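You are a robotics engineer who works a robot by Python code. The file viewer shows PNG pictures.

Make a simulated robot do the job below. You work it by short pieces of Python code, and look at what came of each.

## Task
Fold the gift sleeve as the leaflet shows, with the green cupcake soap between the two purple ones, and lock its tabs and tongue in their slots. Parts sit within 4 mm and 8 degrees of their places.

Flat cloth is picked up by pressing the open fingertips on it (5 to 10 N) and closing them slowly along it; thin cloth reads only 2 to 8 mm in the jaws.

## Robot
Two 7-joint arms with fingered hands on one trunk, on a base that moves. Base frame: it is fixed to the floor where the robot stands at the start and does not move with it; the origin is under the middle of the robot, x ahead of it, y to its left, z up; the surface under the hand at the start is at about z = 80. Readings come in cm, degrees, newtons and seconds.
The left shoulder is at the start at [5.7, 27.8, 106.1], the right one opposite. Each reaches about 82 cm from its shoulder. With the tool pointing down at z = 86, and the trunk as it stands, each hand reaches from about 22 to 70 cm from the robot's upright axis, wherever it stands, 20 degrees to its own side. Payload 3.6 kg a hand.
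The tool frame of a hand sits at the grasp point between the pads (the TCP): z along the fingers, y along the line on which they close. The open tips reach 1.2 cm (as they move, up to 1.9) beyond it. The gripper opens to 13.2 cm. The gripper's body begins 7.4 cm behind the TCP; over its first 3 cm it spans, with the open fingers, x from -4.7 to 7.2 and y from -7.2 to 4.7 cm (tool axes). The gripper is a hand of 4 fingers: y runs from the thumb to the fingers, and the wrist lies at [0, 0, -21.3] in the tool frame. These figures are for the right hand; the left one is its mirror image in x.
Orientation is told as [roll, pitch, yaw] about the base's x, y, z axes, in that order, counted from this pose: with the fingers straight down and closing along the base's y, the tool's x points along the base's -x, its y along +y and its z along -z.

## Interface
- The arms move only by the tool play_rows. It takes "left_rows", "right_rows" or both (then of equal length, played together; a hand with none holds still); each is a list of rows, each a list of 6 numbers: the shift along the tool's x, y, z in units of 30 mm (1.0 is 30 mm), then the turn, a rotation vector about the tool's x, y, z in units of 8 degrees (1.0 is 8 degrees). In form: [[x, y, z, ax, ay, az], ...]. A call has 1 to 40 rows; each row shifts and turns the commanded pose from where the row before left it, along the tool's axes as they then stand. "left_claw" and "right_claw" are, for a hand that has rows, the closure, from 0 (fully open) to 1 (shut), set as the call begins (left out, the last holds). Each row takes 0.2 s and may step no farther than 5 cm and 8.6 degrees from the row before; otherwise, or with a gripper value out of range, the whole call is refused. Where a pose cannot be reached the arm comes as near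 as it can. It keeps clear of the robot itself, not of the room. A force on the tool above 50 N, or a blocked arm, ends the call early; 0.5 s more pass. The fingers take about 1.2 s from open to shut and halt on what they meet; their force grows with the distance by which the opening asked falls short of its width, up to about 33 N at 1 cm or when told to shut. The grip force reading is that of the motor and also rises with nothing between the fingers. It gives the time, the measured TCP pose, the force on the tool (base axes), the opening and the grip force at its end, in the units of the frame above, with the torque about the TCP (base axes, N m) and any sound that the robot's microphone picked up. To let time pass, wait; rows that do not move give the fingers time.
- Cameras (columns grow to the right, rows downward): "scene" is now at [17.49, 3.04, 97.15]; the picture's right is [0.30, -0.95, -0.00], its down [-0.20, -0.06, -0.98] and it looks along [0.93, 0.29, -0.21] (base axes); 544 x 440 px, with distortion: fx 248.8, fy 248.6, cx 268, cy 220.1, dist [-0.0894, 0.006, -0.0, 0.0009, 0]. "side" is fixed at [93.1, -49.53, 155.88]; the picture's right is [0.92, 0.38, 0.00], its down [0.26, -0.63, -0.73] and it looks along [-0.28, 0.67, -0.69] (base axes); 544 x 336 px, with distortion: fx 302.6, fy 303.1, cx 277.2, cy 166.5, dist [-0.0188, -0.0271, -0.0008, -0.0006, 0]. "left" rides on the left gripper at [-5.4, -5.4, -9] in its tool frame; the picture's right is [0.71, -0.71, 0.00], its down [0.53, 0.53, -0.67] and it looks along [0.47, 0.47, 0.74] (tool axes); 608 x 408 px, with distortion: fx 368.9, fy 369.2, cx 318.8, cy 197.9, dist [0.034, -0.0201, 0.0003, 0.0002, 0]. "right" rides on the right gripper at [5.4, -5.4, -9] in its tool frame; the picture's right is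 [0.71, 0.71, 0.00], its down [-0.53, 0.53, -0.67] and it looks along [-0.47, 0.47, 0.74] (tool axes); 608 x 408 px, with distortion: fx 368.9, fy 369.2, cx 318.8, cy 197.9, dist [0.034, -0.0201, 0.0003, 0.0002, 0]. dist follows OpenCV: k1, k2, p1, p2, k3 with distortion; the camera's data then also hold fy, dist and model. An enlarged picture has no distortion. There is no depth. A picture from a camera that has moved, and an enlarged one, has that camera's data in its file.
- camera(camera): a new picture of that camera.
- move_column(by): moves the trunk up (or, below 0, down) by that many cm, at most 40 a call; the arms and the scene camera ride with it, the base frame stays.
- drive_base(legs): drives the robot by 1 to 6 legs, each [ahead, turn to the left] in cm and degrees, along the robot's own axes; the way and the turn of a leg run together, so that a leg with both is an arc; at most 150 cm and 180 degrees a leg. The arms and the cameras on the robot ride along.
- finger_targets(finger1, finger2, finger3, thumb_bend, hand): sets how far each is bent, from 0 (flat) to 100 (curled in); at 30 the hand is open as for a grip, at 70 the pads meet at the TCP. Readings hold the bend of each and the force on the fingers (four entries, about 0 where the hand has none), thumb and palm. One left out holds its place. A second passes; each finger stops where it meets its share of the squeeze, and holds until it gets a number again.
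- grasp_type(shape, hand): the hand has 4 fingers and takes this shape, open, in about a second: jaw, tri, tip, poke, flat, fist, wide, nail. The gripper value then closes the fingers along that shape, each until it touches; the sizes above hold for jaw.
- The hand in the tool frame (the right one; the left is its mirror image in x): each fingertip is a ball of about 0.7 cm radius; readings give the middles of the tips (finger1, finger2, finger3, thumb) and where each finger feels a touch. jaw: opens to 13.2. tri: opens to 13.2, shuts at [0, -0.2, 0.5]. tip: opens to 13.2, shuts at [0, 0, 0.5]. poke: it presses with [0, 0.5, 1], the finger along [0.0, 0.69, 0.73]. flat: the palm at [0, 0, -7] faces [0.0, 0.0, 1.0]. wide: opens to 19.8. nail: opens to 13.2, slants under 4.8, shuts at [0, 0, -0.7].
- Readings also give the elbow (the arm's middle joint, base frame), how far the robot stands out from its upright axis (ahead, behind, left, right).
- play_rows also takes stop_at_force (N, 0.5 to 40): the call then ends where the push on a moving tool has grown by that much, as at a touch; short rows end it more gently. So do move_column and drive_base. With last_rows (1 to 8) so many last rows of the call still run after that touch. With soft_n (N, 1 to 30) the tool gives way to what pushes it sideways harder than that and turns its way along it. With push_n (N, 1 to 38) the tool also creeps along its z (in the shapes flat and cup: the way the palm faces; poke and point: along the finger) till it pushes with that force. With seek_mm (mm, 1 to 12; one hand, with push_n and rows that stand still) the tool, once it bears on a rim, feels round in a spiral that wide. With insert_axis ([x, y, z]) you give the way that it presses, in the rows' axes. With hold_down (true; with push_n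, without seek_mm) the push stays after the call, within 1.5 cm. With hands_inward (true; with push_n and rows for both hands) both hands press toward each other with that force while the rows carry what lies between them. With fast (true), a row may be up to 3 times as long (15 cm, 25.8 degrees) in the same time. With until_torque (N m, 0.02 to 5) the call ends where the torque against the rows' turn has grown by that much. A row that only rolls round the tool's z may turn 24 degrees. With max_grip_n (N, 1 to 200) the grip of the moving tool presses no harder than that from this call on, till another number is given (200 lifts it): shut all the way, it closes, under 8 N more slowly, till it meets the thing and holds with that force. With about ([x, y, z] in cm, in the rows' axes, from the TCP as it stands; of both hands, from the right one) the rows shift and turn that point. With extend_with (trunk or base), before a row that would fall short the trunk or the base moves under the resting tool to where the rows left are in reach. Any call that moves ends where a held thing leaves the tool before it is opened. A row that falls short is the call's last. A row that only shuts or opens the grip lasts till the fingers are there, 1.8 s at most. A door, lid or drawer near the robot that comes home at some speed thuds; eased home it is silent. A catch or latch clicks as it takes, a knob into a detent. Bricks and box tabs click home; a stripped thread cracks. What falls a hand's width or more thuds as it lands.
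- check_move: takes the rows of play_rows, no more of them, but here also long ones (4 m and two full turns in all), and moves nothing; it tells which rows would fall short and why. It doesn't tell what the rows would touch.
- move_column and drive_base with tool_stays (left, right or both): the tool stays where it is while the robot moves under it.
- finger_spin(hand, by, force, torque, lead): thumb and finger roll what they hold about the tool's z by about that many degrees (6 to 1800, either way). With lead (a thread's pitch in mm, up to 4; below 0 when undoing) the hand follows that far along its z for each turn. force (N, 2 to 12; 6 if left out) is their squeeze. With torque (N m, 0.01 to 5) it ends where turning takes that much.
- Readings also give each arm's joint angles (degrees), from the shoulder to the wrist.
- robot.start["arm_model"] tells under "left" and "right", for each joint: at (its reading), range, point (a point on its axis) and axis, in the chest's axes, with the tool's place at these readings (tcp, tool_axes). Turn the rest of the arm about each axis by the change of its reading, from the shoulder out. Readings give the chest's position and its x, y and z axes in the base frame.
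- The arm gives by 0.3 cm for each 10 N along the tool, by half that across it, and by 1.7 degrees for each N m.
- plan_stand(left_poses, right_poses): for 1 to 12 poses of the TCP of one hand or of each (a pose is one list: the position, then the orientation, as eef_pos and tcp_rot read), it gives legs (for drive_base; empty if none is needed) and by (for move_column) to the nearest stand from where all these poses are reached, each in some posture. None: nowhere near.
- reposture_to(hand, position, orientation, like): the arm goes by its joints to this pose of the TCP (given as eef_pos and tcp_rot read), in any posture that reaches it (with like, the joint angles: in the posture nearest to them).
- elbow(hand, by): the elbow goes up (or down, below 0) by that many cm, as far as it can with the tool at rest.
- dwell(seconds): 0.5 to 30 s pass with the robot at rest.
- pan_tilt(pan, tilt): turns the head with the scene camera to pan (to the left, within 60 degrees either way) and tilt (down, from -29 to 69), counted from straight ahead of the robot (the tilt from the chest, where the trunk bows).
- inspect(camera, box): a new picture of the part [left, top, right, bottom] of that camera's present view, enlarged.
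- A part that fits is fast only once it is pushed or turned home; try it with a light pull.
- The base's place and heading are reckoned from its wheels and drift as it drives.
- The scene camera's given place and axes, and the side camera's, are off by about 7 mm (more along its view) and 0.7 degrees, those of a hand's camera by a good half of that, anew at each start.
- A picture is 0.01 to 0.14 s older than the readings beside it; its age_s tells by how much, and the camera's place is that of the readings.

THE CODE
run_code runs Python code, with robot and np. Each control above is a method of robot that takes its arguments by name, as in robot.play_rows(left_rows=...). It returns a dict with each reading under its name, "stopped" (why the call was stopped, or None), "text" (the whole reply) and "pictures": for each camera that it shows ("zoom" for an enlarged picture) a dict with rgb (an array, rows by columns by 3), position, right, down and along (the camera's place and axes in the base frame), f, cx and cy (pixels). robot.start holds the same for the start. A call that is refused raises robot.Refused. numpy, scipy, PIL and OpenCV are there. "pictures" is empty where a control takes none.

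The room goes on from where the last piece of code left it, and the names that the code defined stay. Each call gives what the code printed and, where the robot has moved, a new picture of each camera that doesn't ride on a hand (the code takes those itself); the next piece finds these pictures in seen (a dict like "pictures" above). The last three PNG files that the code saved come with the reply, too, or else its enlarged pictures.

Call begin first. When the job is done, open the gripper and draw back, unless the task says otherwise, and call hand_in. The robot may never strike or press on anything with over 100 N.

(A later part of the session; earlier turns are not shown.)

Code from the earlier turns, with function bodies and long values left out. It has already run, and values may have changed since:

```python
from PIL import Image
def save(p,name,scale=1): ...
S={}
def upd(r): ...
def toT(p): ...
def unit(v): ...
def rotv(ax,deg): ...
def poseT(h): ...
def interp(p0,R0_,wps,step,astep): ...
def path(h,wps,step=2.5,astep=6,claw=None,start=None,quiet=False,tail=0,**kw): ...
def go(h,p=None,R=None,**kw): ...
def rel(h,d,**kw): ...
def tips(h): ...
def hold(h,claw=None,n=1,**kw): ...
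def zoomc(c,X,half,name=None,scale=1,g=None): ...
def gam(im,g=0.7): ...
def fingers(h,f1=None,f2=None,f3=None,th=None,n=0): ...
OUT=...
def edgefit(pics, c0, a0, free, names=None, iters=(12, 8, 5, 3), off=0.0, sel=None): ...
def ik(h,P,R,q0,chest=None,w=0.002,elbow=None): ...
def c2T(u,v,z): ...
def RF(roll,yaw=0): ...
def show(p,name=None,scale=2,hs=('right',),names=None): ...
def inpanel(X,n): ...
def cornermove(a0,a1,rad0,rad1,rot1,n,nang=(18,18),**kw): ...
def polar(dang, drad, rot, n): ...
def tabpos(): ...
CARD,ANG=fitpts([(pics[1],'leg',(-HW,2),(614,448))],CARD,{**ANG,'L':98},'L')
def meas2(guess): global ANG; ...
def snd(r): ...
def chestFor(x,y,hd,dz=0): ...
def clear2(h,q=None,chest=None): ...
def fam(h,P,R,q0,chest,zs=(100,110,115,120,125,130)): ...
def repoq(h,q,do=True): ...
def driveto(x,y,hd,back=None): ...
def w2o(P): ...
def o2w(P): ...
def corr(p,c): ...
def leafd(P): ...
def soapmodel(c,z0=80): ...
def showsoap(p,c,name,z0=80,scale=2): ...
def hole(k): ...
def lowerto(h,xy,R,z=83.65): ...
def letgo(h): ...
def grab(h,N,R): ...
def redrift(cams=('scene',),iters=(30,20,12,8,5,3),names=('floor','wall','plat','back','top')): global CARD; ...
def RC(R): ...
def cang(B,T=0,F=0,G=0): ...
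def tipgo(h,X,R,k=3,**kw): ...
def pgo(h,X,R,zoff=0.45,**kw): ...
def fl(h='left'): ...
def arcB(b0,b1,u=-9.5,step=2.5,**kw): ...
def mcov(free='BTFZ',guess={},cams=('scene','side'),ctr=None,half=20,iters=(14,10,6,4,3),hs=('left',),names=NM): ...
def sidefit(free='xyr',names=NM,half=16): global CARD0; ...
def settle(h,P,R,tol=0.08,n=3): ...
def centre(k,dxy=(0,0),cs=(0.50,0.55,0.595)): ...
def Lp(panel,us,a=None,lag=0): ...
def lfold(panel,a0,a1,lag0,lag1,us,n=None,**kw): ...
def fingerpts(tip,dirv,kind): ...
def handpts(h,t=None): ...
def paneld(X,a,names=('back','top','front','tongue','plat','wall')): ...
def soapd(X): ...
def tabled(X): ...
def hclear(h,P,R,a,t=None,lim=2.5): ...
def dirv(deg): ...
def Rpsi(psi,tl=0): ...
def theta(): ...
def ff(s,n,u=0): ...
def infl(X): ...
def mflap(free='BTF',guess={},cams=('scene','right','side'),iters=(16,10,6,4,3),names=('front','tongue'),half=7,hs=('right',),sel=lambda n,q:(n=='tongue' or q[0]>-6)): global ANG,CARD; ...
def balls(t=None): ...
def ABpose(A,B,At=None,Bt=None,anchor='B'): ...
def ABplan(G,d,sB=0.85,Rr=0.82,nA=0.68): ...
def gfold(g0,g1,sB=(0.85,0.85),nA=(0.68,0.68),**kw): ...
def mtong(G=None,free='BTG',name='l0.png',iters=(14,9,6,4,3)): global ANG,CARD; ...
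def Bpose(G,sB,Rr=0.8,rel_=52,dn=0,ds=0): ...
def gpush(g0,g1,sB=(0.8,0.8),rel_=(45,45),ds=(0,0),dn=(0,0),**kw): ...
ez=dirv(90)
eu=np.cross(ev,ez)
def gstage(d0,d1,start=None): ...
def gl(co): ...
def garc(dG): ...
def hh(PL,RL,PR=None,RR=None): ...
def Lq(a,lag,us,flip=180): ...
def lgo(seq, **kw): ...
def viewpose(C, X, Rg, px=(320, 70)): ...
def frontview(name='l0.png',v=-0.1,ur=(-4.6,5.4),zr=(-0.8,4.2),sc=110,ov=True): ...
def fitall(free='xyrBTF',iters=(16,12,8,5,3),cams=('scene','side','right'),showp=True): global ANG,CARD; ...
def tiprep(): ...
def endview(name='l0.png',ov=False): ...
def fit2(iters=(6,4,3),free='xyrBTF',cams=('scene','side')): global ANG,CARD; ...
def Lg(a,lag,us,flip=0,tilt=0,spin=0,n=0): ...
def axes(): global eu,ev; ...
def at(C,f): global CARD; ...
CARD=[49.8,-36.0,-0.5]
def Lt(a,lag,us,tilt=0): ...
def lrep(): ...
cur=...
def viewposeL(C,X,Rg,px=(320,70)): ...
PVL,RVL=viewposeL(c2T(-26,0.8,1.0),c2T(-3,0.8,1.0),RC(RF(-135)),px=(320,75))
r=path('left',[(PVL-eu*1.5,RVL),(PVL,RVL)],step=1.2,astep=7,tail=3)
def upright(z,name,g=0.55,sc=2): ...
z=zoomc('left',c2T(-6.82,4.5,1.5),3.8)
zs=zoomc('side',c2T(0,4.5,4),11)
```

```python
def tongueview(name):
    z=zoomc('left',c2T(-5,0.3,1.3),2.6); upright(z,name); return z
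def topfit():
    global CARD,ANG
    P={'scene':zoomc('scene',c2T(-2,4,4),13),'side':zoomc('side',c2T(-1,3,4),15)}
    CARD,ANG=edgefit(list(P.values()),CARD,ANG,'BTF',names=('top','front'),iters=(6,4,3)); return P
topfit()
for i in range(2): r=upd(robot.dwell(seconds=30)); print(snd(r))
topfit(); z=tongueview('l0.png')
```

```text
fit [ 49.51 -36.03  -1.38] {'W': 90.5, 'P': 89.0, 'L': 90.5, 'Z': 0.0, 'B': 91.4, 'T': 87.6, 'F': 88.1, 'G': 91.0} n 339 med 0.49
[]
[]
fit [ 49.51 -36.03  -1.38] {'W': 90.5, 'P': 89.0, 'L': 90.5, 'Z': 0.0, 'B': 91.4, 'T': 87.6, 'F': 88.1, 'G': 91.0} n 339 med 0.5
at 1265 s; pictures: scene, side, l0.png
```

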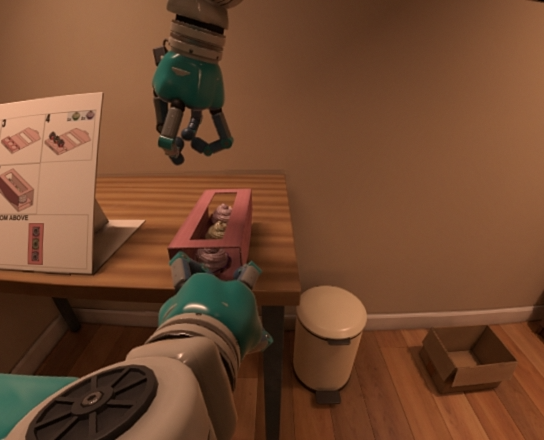

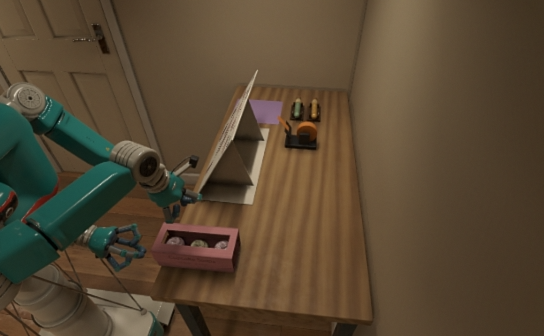

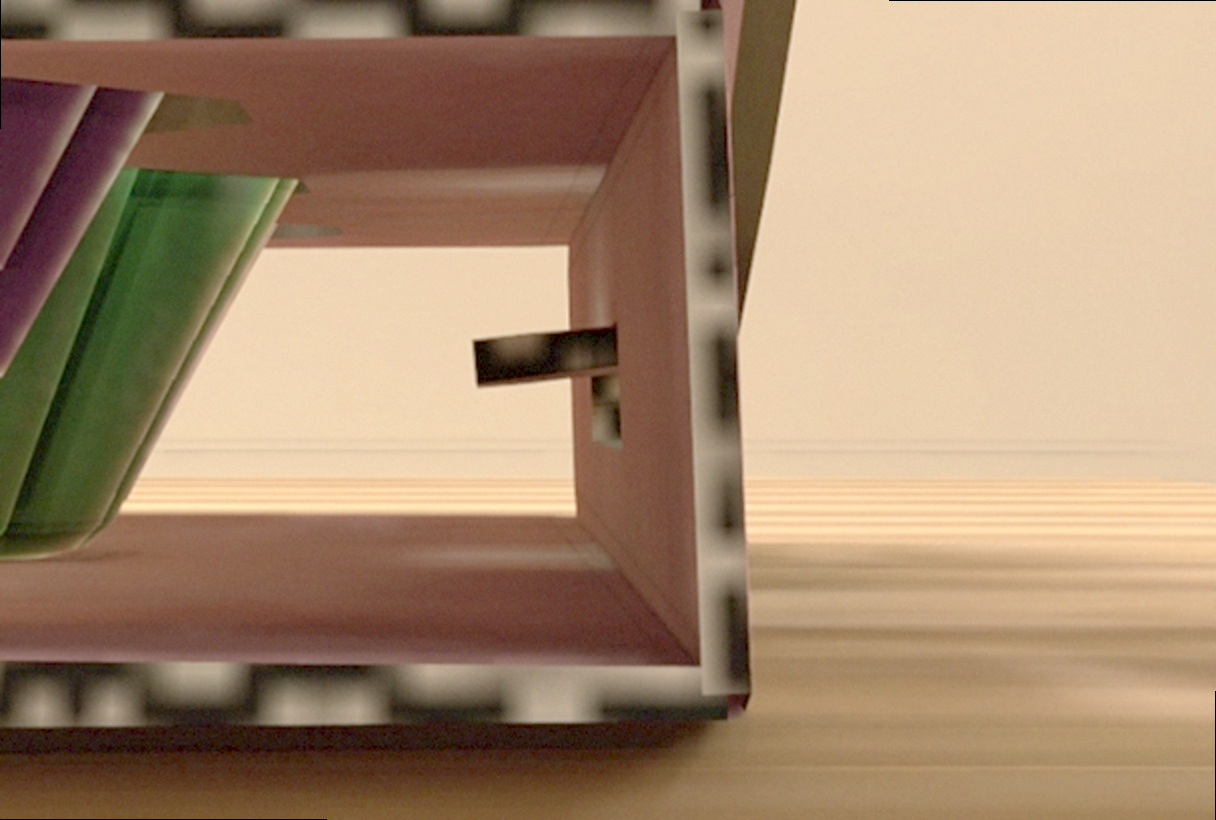

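```python
RJ=RC(RF(-177))@rotv([0,1,0],-5); print(RJ.round(2))
XJ=c2T(-9.5,4.3,3.35)
r=go('left',XJ-eu*7,RJ,step=1.5,astep=7,quiet=True,tail=1); print(S['left_joint angles'])
r=fingers('left',None,36,None,35,n=4)
t_=np.array(S['left_fingertips']); mid=(t_[1]+t_[3])/2; PJ=XJ-RJ@mid
print(inpanel(PJ+t_@RJ.T,'floor').round(2),hclear('left',PJ,RJ,ANG,lim=2),ik('left',PJ,RJ,S['left_joint angles'])[0].round(),clear2('left'))
```

```text
[[ 0.09 -0.02  1.  ]
 [ 0.05 -1.   -0.03]
 [ 0.99  0.05 -0.09]]
[38.0, 24.2, -95.9, 115.4, 128.0, 105.6, -170.2]
left bend [76.0, 36.0, 77.0, 37.0] tips [[-1.93, -0.01, -2.69], [-0.02, 6.27, 0.48], [1.88, 0.02, -2.77], [-0.12, -6.5, 0.57]] ff [0.0, 0.0, 0.0, 0.0, 0.0, 0.1]
[[-12.86   4.11   1.78]
 [ -9.54  -2.07   3.74]
 [-12.61   4.28   5.58]
 [ -9.46  10.67   2.96]] {'f1/card': 1.7, 'f1/table': 1.5, 'f1tip/card': 1.4, 'f2/card': 1.2, 'f2tip/card': 0.9, 'f3/card': 0.1, 'f3tip/card': 1.7, 'th/card': 1.5, 'thtip/card': 1.1} [  43.   26.  -90.  109.  135.   97. -167.] {'upper': 20.1, 'fore': 21.6, 'hand': 19.0, 'cam': 21.7, 'walls': 61.7}
at 1269 s; pictures: scene, side
```

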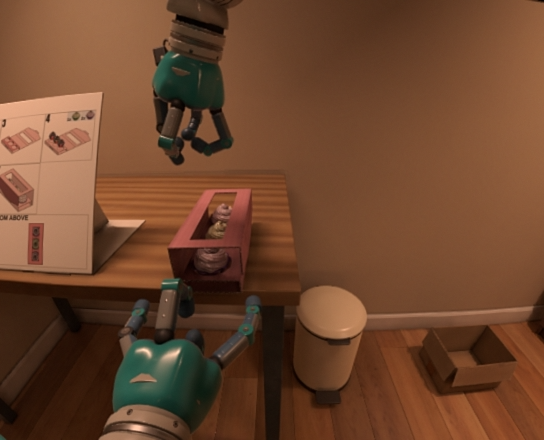

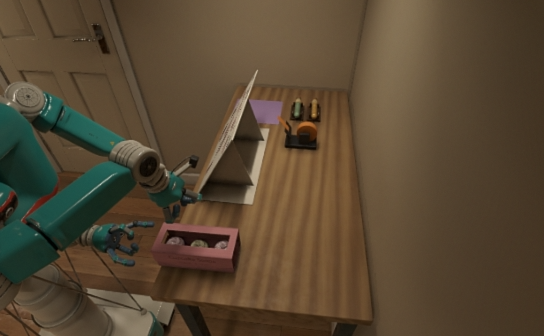

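```python
RJ=RC(RF(-177))@rotv([0,1,0],2.5); XJ=c2T(-9.55,4.17,3.35); PJ=XJ-RJ@mid
print(hclear('left',PJ,RJ,ANG,lim=1.6))
r=go('left',PJ-eu*3,RJ,step=1.0,quiet=True); r=go('left',PJ,RJ,step=0.3,tail=3,stop_at_force=2)
print(inpanel(tips('left'),'floor').round(2),S['left_finger forces'])
z=zoomc('scene',c2T(-9.5,4.2,3.5),9); show(z,'l0.png',hs=('left',),names=('front','top','back'))
z=zoomc('side',c2T(-9.5,4.2,3.5),10); show(z,'l1.png',hs=('left',),names=('front','top','back'))
```

```text
{'f1/table': 1.0, 'f1tip/card': 1.3, 'f2/card': 1.4, 'f2tip/card': 1.0, 'f3/card': 0.7, 'th/card': 1.3, 'thtip/card': 1.0}
left p [ 39.61 -31.73  83.35] z [ 1.   -0.02  0.05] y [-0.03 -1.    0.05] F [0.  0.  0.6] w 5.96 ff [0.0, 0.0, 0.0, 0.0, 0.0, 0.0]
[[-12.6    3.98   1.2 ]
 [ -9.53  -2.2    3.57]
 [-12.85   4.14   5.  ]
 [ -9.41  10.55   2.83]] [0.0, 0.0, 0.0, 0.0, 0.0, 0.0]
at 1273 s; pictures: scene, side, l0.png, l1.png
```

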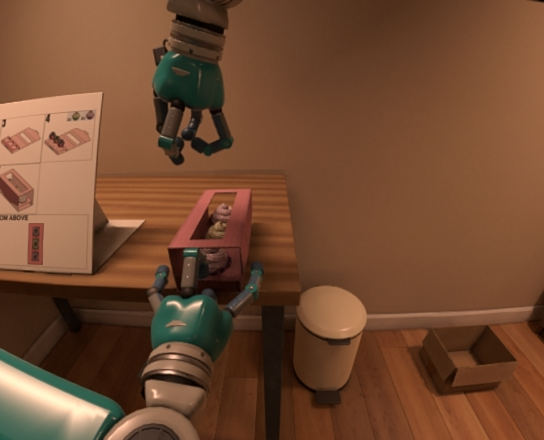

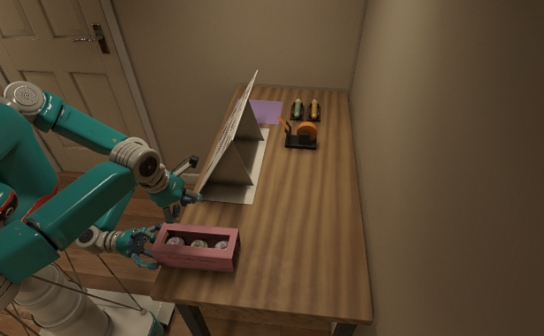

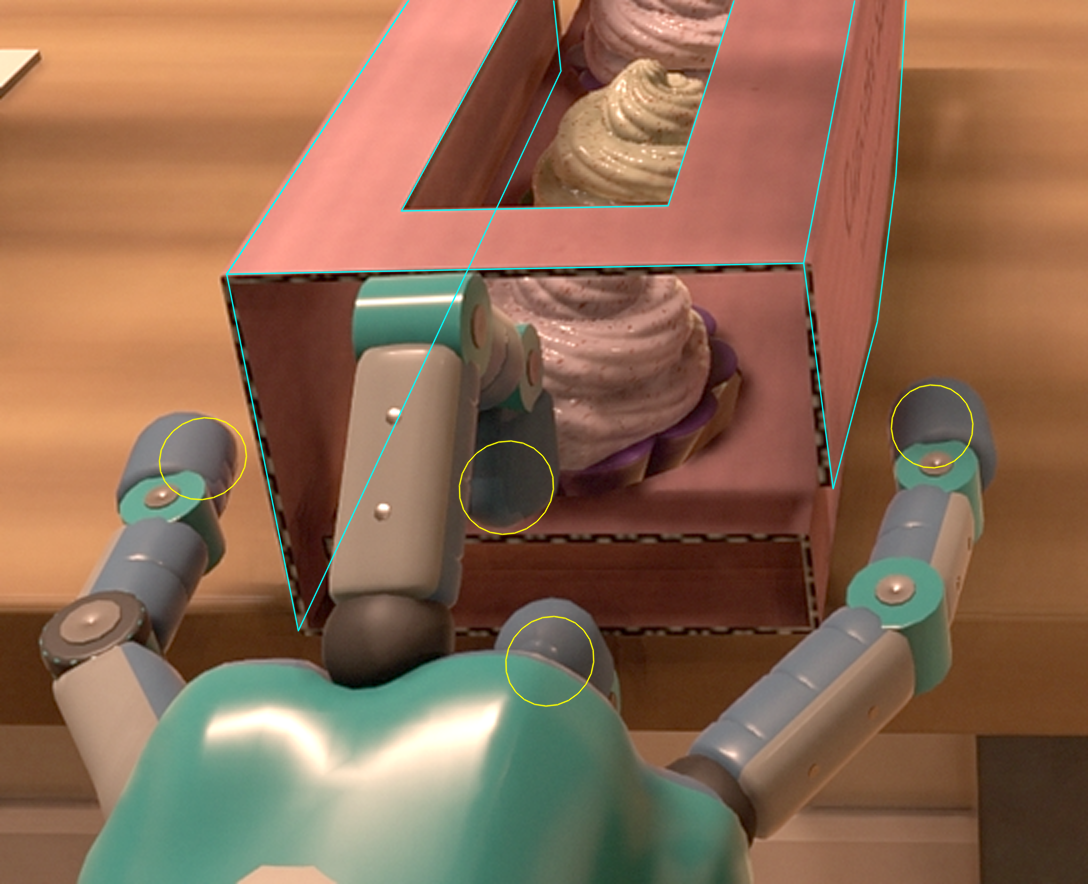

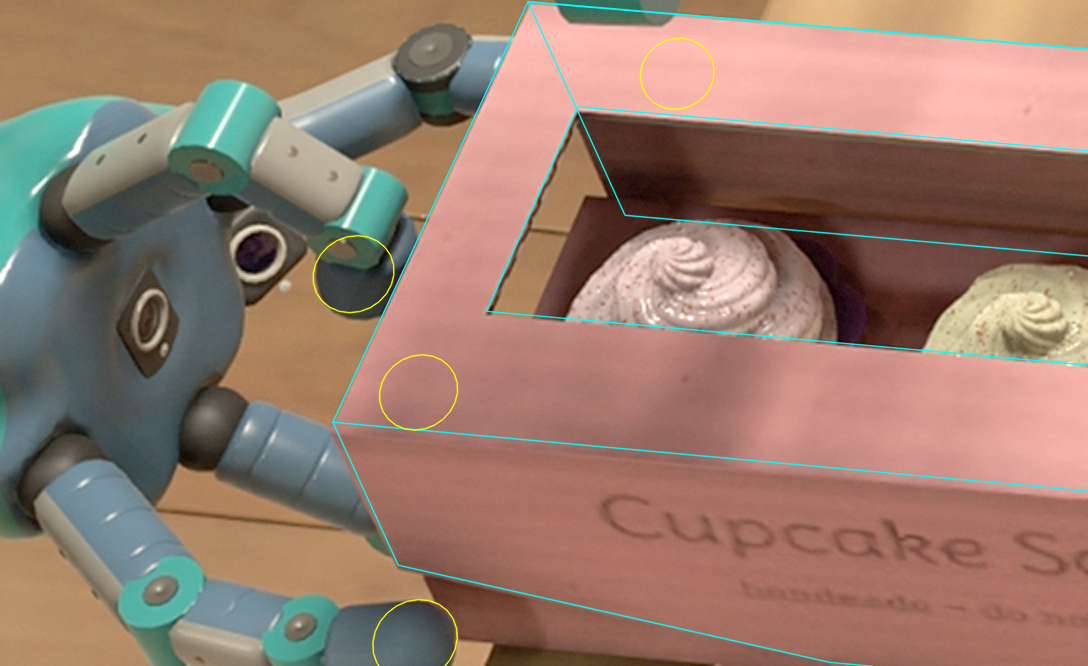

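```python
f2_,th_=40,39.5
for i in range(9):
    r=upd(robot.finger_targets(hand='left',finger2=f2_,thumb_bend=th_)); s_=snd(r); r=hold('left',n=2); s_+=snd(r)
    ffs=S['left_finger forces']; print(f2_,th_,S['left_fingertips'][1],S['left_fingertips'][3],ffs,s_,fl().round(1))
    if max(ffs[1],ffs[4])>3.0: break
    f2_+=0.8; th_+=0.8
P_=fit2(iters=(8,5,3))
```

```text
40 39.5 [0.01, 5.75, 0.5] [-0.02, -5.73, 0.65] [0.0, 0.0, 0.0, 0.0, 0.0, 0.1] [] [ 0.4 -0.  -0.2]
40.8 40.3 [0.01, 5.75, 0.5] [-0.03, -5.56, 0.56] [0.0, 0.0, 0.1, 0.1, 0.0, 0.0] [] [-0.3  0.  -0.2]
41.599999999999994 41.099999999999994 [0.01, 5.49, 0.54] [-0.05, -5.52, 0.52] [0.0, 0.0, 0.0, 0.1, 0.0, 0.1] [] [-0.  -0.3 -0.1]
42.39999999999999 41.89999999999999 [0.04, 5.46, 0.52] [-0.05, -5.52, 0.52] [0.0, 0.0, 0.0, 0.0, 0.2, 0.0] [] [ 0.3 -0.   0.1]
43.19999999999999 42.69999999999999 [-0.03, 5.0, 0.43] [0.01, -5.47, 0.63] [0.0, 2.3, 0.0, 0.0, 1.9, 0.0] [] [-0.1 -0.2 -0.1]
43.999999999999986 43.499999999999986 [-0.03, 5.2, 0.5] [0.02, -5.25, 0.51] [0.0, 6.1, 0.1, 0.0, 5.6, 0.0] [] [-0.4 -0.8  0.2]
fit [ 49.46 -36.15  -0.87] {'W': 90.5, 'P': 89.0, 'L': 90.5, 'Z': 0.0, 'B': 90.0, 'T': 89.0, 'F': 88.6, 'G': 91.0} n 494 med 0.52
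tongue tip [[-0.    0.76  1.13]] hinge [[ 0.   -0.44  1.16]]
at 1282 s; pictures: scene, side, l1.png
```

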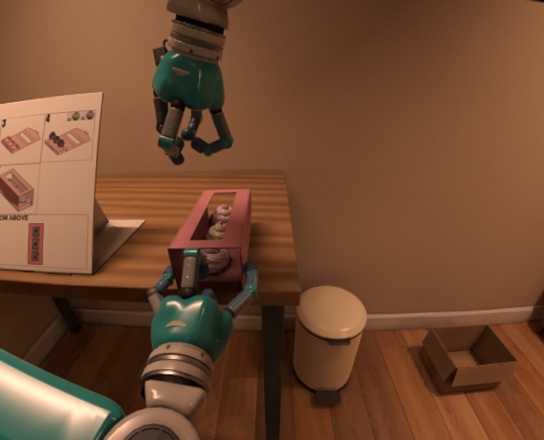

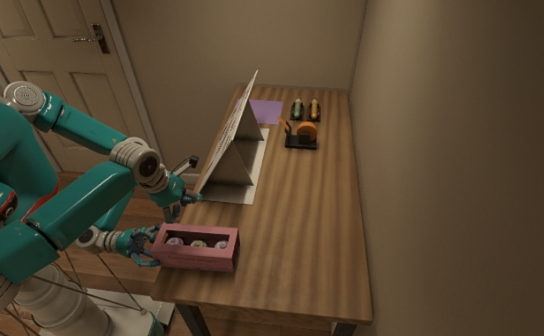

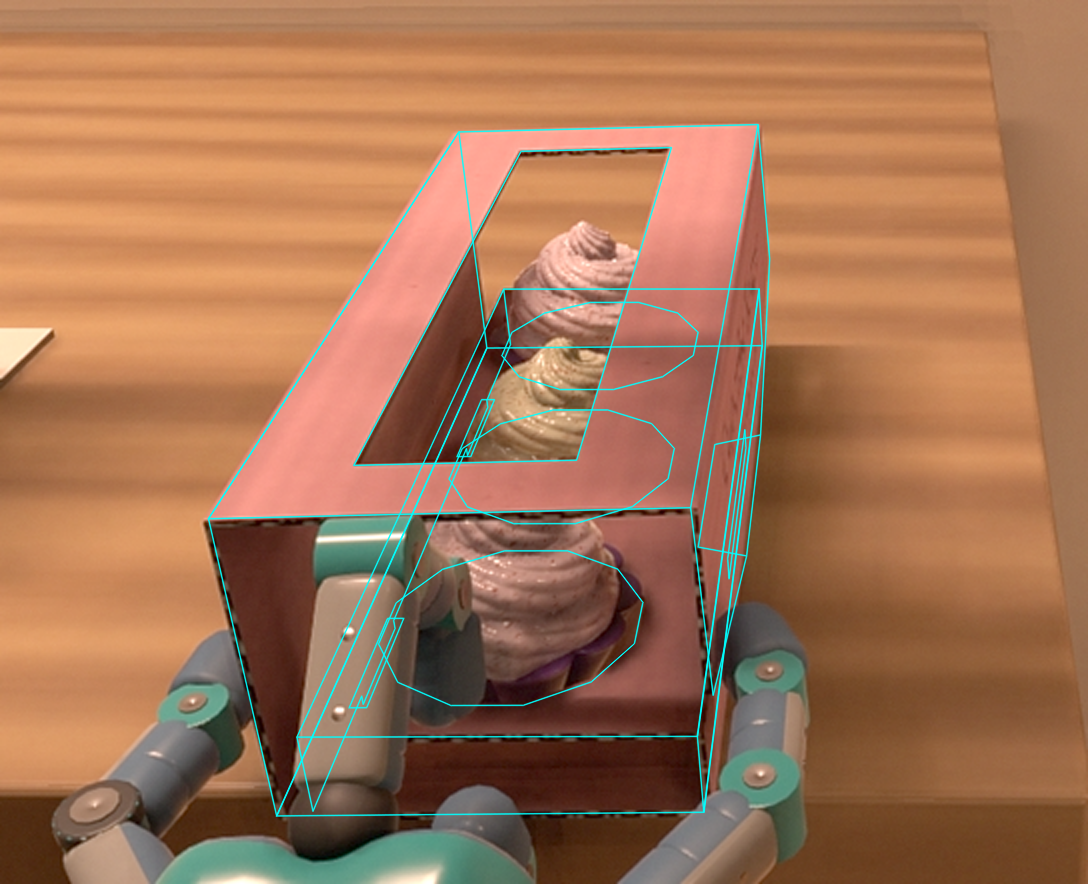

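```python
for a_,b_ in((41.5,41),(37,36)):
    r=upd(robot.finger_targets(hand='left',finger2=a_,thumb_bend=b_)); s_=snd(r); r=hold('left',n=2); print(S['left_finger forces'],s_+snd(r))
r=rel('left',-eu*6,step=0.6,quiet=True,tail=1,stop_at_force=3); print(r['stopped'],snd(r))
P_=fit2(iters=(8,5,3)); axes()
PVL,RVL=viewposeL(c2T(-26,0.8,1.0),c2T(-3,0.8,1.0),RC(RF(-135)),px=(320,75))
print(hclear('left',PVL,RVL,ANG,lim=4))
r=path('left',[(PVL-eu*2,RVL),(PVL,RVL)],step=1.2,astep=7,tail=3,quiet=True)
z=tongueview('l0.png'); z=zoomc('left',c2T(-9,4.2,3.5),7); upright(z,'l2.png')
```

```text
[0.0, 0.1, 0.1, 0.0, 0.0, 0.0] []
[0.0, 0.0, 0.1, 0.0, 0.0, 0.1] []
None []
fit [ 49.44 -36.11  -1.14] {'W': 90.5, 'P': 89.0, 'L': 90.5, 'Z': 0.0, 'B': 89.9, 'T': 89.2, 'F': 88.2, 'G': 91.0} n 496 med 0.49
tongue tip [[0.   0.74 1.12]] hinge [[-0.   -0.46  1.16]]
{'f2/card': 4.0, 'f2tip/card': 3.2, 'f3/card': 3.9}
at 1290 s; pictures: scene, side, l1.png, l0.png, l2.png
```

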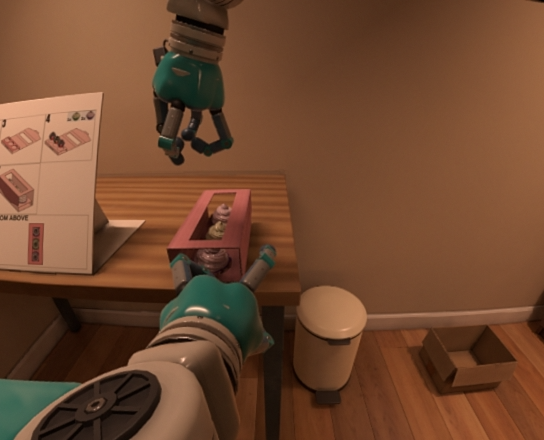

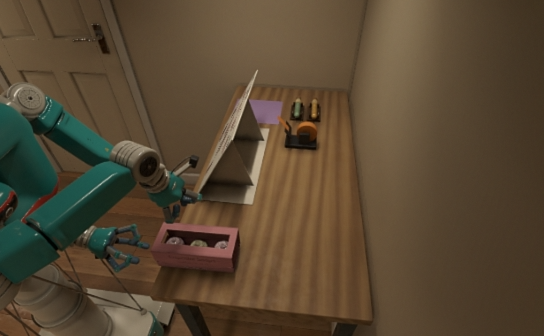

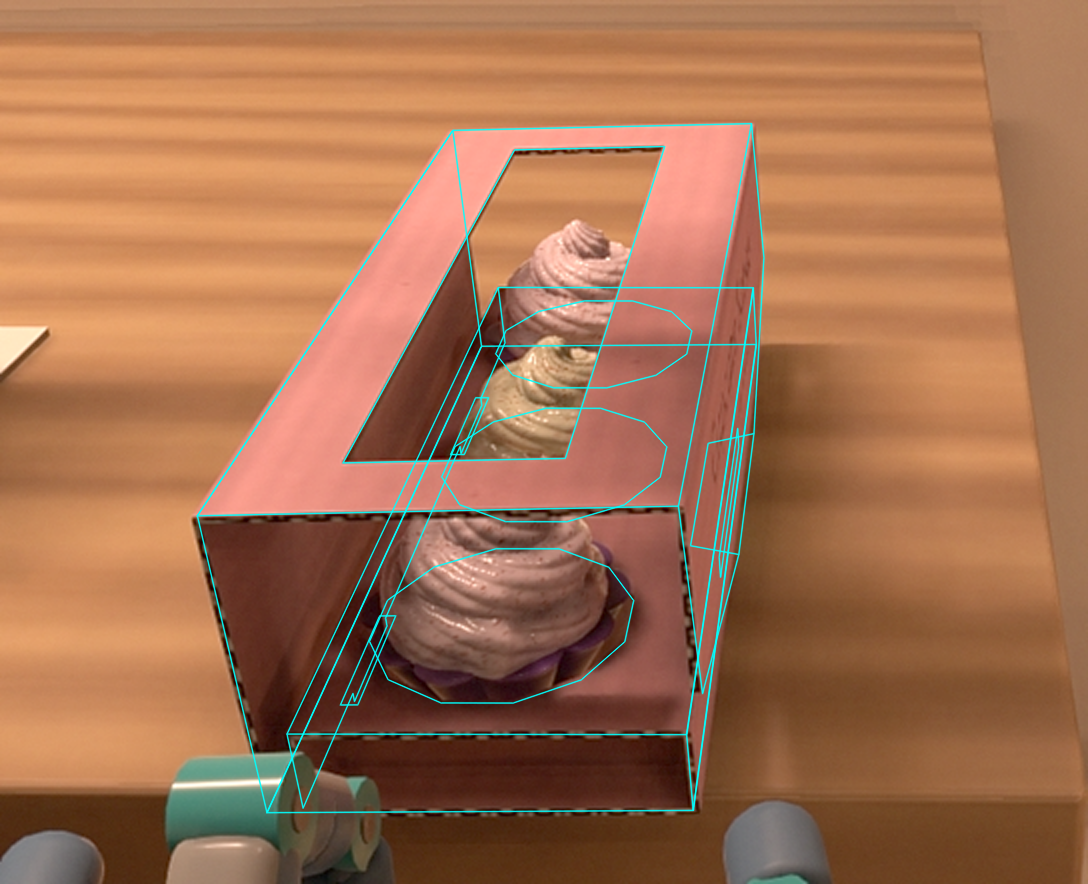

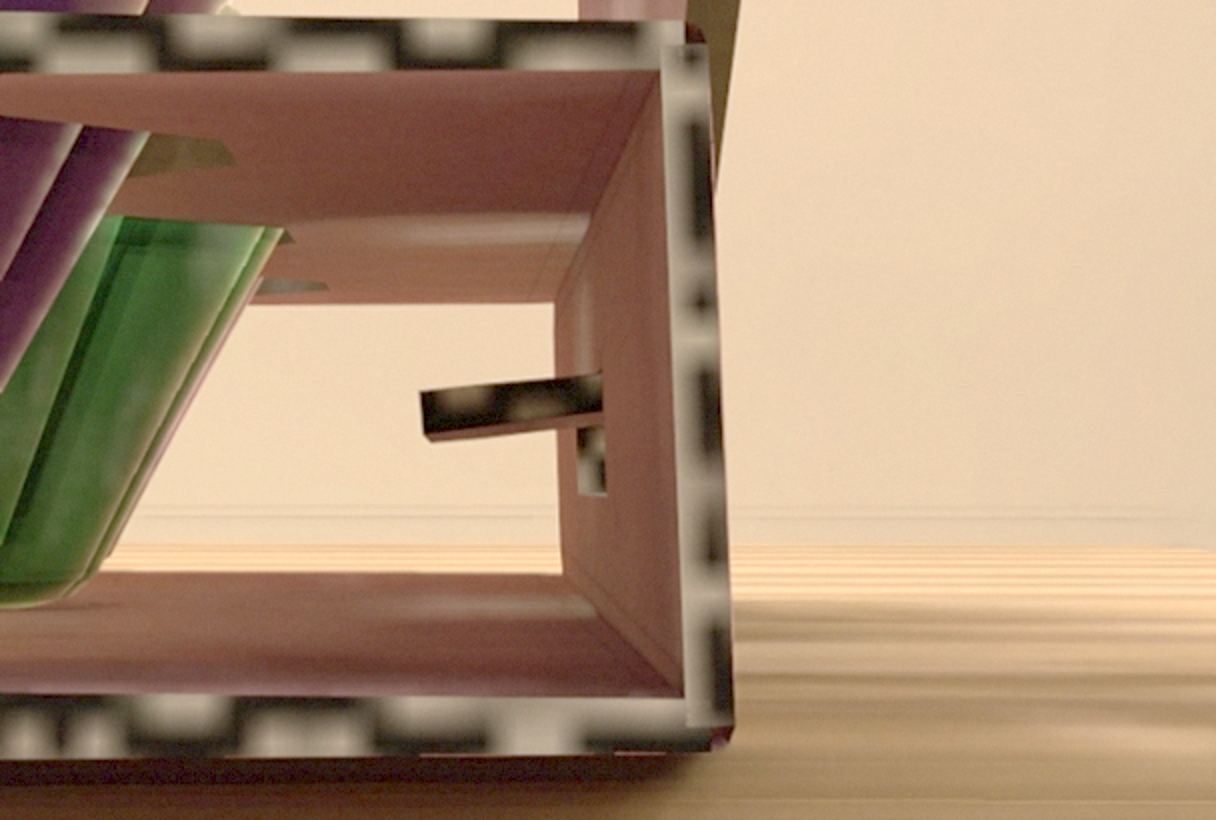

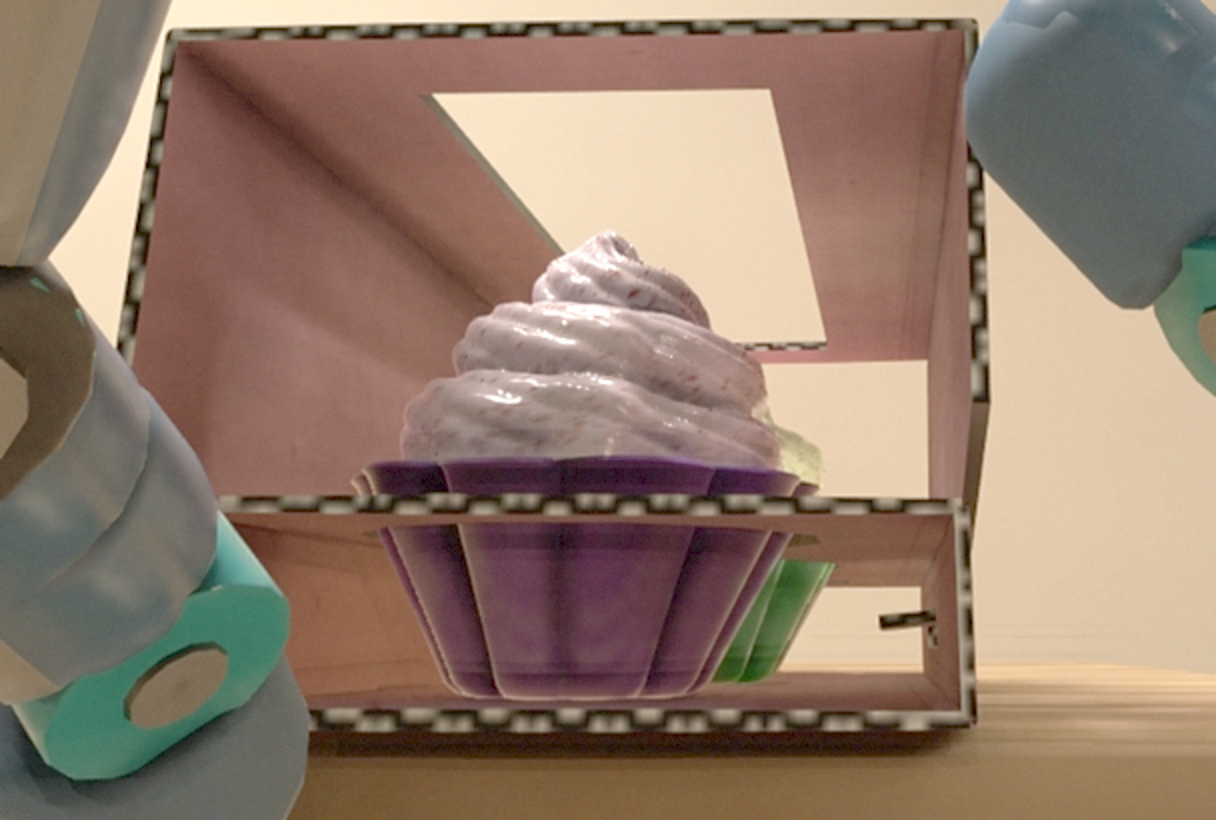

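```python
print(OUT['leg'],OUT['floor'][1:])
P1,R1=viewposeL(c2T(-25,6.6,1.5),c2T(-3,7.9,0.3),RC(RF(-135)),px=(320,75)); print(hclear('left',P1,R1,ANG,lim=3),ik('left',P1,R1,S['left_joint angles'])[1],clear2('left',ik('left',P1,R1,S['left_joint angles'])[0]))
r=go('left',P1,R1,step=1.2,tail=3,quiet=True)
z=zoomc('left',c2T(-4,8.0,0.6),2.4); upright(z,'l0.png',g=0.4); print(inpanel(toT(z['position']),'floor'))
```

```text
[[(-10.62, 0), (-10.62, 2), (-6.92, 2), (-6.92, 2.24), (-4.08, 2.24), (-4.08, 2), (4.08, 2), (4.08, 2.24), (6.92, 2.24), (6.92, 2), (10.62, 2), (10.62, 0)]] [[(3.83, 8.03), (7.18, 8.03), (7.18, 8.43), (3.83, 8.43), (3.83, 8.03)], [(-7.18, 8.03), (-3.83, 8.03), (-3.83, 8.43), (-7.18, 8.43), (-7.18, 8.03)]]
{'f2/card': 0.7, 'f2tip/card': -0.2, 'f3/card': 2.9} 0.00025098859355923714 {'upper': 23.0, 'fore': 24.2, 'hand': 15.4, 'cam': 23.4, 'walls': 58.6}
[[-25.06   6.61   1.6 ]]
at 1292 s; pictures: scene, side, l0.png
```

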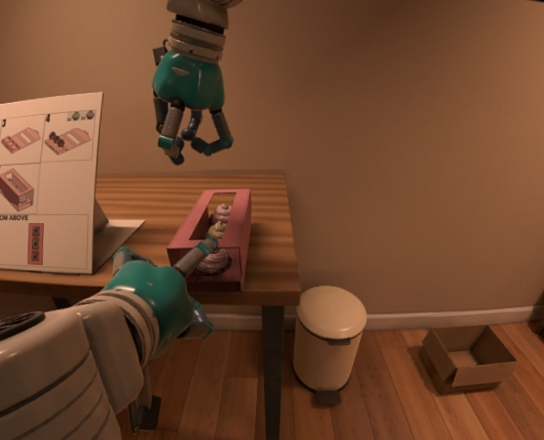

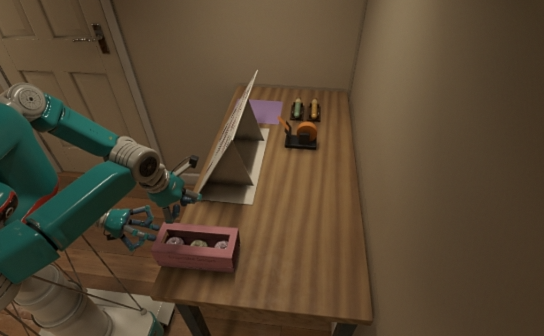

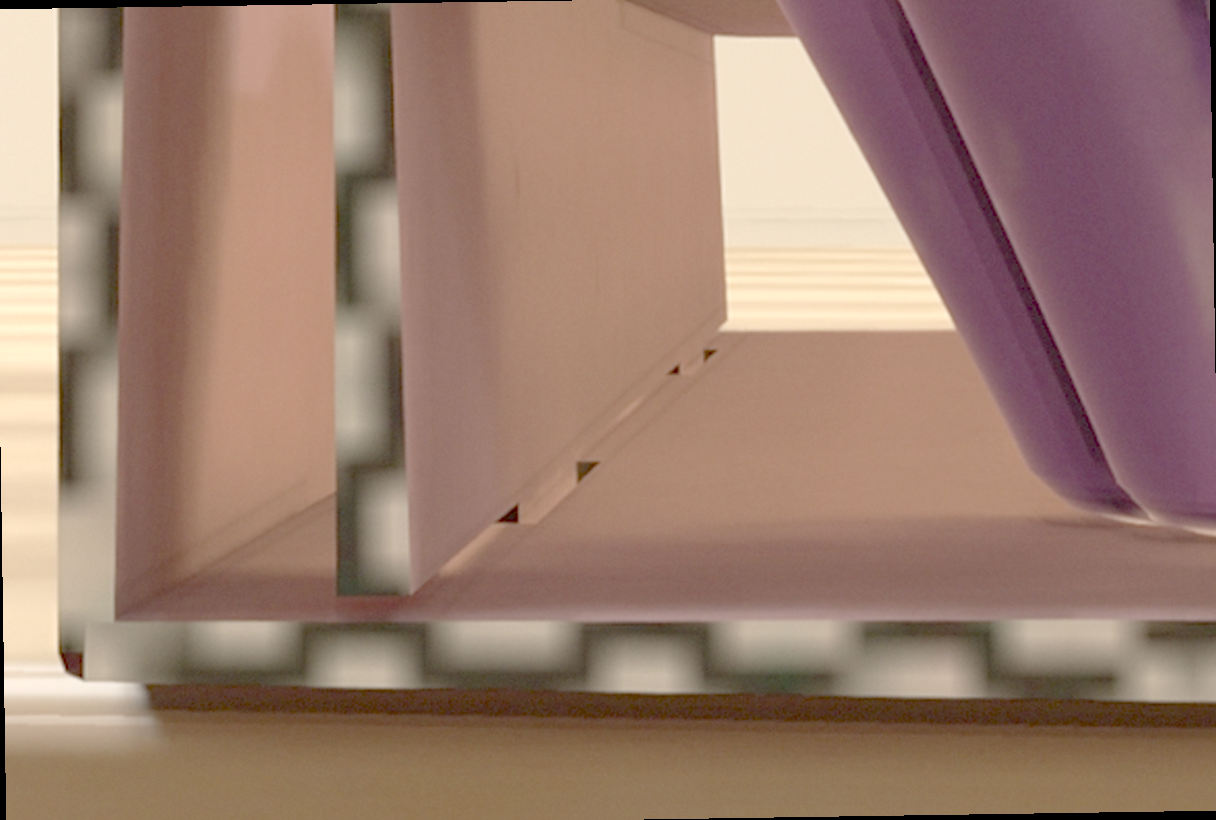

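```python
print(S['left_finger forces'],snd(r),inpanel(tips('left')[1],'floor').round(2))
r=rel('left',-eu*5,step=1.0,quiet=True,tail=2); print(snd(r))
P_=fit2(iters=(8,5,3)); axes()
r=fingers('left',None,47,None,46,n=2)
t_=np.array(S['left_fingertips']); mid=(t_[1]+t_[3])/2
for pt in(25,30,35):
    R=RC(rotv([0,1,0],pt)@RF(-180)); X=c2T(-11.35,4.27,1.3); P=X-R@mid
    C2=[CARD[0]+3*eu[0],CARD[1]+3*eu[1],CARD[2]]
    print(pt,inpanel(P+t_@R.T,'floor').round(2).tolist(),hclear('left',P,R,ANG,lim=1.5),at(C2,lambda:hclear('left',P+eu*3,R,ANG,lim=1.5)),[x.round(1) for x in ik('left',P,R,[40,25,-85,115,150,100,-170])])
```

```text
[0.1, 0.1, 0.0, 0.1, 0.0, 0.0] [] [[-11.16   3.32   8.17]]
[]
fit [ 49.45 -36.08  -1.18] {'W': 90.5, 'P': 89.0, 'L': 90.5, 'Z': 0.0, 'B': 90.0, 'T': 89.0, 'F': 88.1, 'G': 91.0} n 496 med 0.54
tongue tip [[-0.    0.71  1.13]] hinge [[ 0.   -0.49  1.17]]
left bend [76.0, 47.0, 77.0, 46.0] tips [[-1.93, -0.01, -2.69], [-0.01, 4.47, 0.56], [1.88, 0.02, -2.77], [-0.06, -4.68, 0.63]] ff [0.0, 0.0, 0.0, 0.1, 0.1, 0.0]
25 [[-15.13, 4.18, 0.97], [-11.37, -0.3, 1.34], [-13.59, 4.15, 4.46], [-11.33, 8.84, 1.26]] {'f2/card': 1.1, 'f2tip/card': 0.1, 'f2tip/table': 1.3, 'f3/card': 0.9, 'th/card': 0.9, 'thtip/card': -0.1, 'thtip/table': 1.3} {'f1/table': 1.5, 'f2/card': 1.1, 'f2/table': 1.0, 'f2tip/card': 0.1, 'f2tip/table': 0.7, 'f3/card': 0.9, 'th/card': 0.9, 'th/table': 1.0, 'thtip/card': -0.1, 'thtip/table': 0.7} [array([  46.5,   27. ,  -87.9,  117.4,  159.4,   99.5, -172. ]), np.float64(0.0)]
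30 [[-15.14, 4.18, 1.3], [-11.37, -0.3, 1.34], [-13.31, 4.15, 4.64], [-11.33, 8.84, 1.26]] {'f2/card': 1.1, 'f2tip/card': 0.1, 'f2tip/table': 1.3, 'f3/card': 0.4, 'th/card': 0.8, 'thtip/card': -0.1, 'thtip/table': 1.3} {'f2/card': 1.1, 'f2/table': 1.1, 'f2tip/card': 0.1, 'f2tip/table': 0.7, 'f3/card': 0.4, 'th/card': 0.8, 'th/table': 1.1, 'thtip/card': -0.1, 'thtip/table': 0.7} [array([  47.1,   27.7,  -86.4,  118.6,  164. ,   99. , -172. ]), np.float64(0.6)]
35 [[-15.13, 4.18, 1.63], [-11.36, -0.3, 1.34], [-13.01, 4.15, 4.8], [-11.34, 8.84, 1.26]] {'f2/card': 1.0, 'f2tip/card': 0.1, 'f2tip/table': 1.3, 'f3/card': -0.2, 'th/card': 0.8, 'thtip/card': -0.1, 'thtip/table': 1.3} {'f2/card': 1.0, 'f2/table': 1.2, 'f2tip/card': 0.1, 'f2tip/table': 0.7, 'f3/card': -0.2, 'th/card': 0.8, 'th/table': 1.2, 'thtip/card': -0.1, 'thtip/table': 0.7} [array([  45.4,   28.1,  -85. ,  119.1,  164. ,   97.8, -172. ]), np.float64(2.1)]
at 1295 s; pictures: scene, side, l1.png
```

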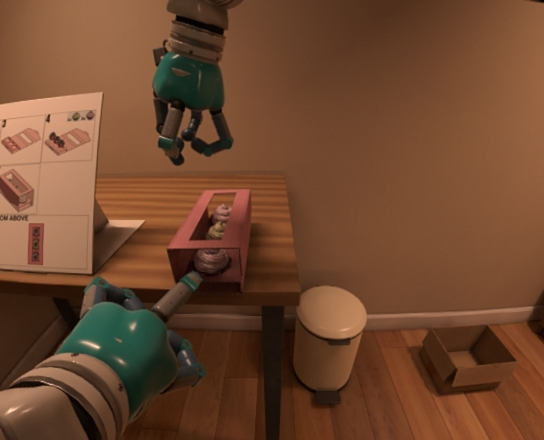

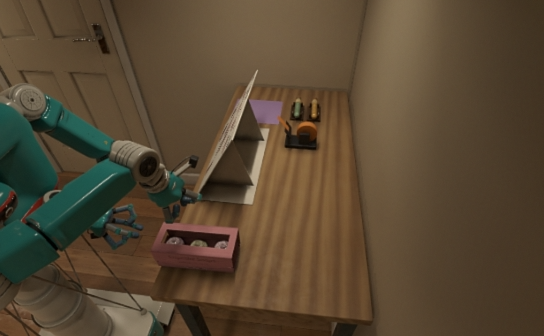

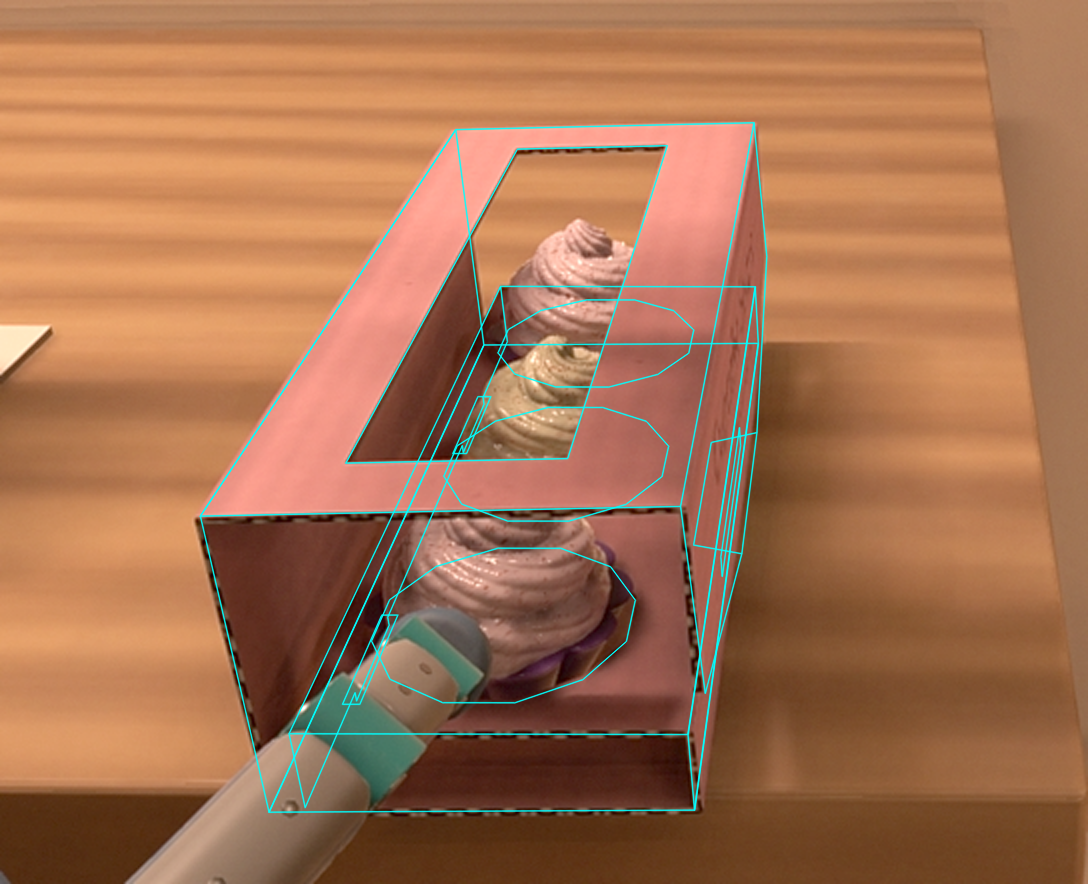

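```python
r=fingers('left',None,48.5,None,48,n=2)
t_=np.array(S['left_fingertips']); mid=(t_[1]+t_[3])/2
RS=RC(rotv([0,1,0],23)@RF(0)); PS=c2T(-11.4,4.2,1.3)-RS@mid
C2=[CARD[0]+2.6*eu[0],CARD[1]+2.6*eu[1],CARD[2]]
print(inpanel(PS+t_@RS.T,'floor').round(2).tolist(),hclear('left',PS,RS,ANG,lim=1.5),at(C2,lambda:hclear('left',PS+eu*2.6,RS,ANG,lim=1.5)))
p,R=poseT('left'); Pp=PS-eu*6+ez*2
W=[(Pp,RC(rotv([0,1,0],23)@RF(-70))),(Pp,RS),(PS-eu*1.2,RS)]
m=min(min(hclear('left',P,Q,ANG,lim=50).values()) for P,Q in interp(p,R,W,0.7,6)); print(m)
if m>0.6:
    r=path('left',W,step=1.2,astep=7,tail=3); print(S['left_joint angles'],inpanel(tips('left'),'floor').round(2))
    z=zoomc('scene',c2T(-10.5,4.2,2.5),9); show(z,'l0.png',hs=('left',),names=('wall','leg','back'))
    z=zoomc('side',c2T(-10.5,3,2.5),9); show(z,'l1.png',hs=('left',),names=('wall','leg','back'))
```

```text
left bend [76.0, 48.0, 77.0, 48.0] tips [[-1.93, -0.01, -2.69], [0.0, 4.31, 0.59], [1.88, 0.02, -2.77], [-0.03, -4.31, 0.55]] ff [0.1, 0.1, 0.1, 0.0, 0.1, 0.0]
[[-13.65, 4.19, 4.34], [-11.39, 8.51, 1.28], [-15.21, 4.22, 0.86], [-11.41, -0.11, 1.32]] {'f1/card': 1.2, 'f2/card': 0.9, 'f2tip/card': -0.0, 'f2tip/table': 1.3, 'th/card': 1.1, 'thtip/card': 0.0, 'thtip/table': 1.2} {'f1/card': 1.2, 'f2/card': 0.9, 'f2/table': 1.0, 'f2tip/card': -0.0, 'f2tip/table': 0.6, 'th/card': 1.1, 'th/table': 1.0, 'thtip/card': 0.0, 'thtip/table': 0.6}
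1.2
left p [ 36.48 -31.74  81.67] z [ 0.92 -0.02 -0.39] y [ 0.02  1.   -0.01] F [ 0.42 -0.33  0.6 ] w 4.21 ff [0.0, 0.0, 0.0, 0.1, 0.0, 0.0]
[-3.8, 4.2, -47.1, 117.2, 130.6, 62.7, -40.0] [[-14.77   4.09   4.4 ]
 [-12.51   8.38   1.31]
 [-16.34   4.09   0.93]
 [-12.54  -0.24   1.41]]
at 1302 s; pictures: scene, side, l0.png, l1.png
```

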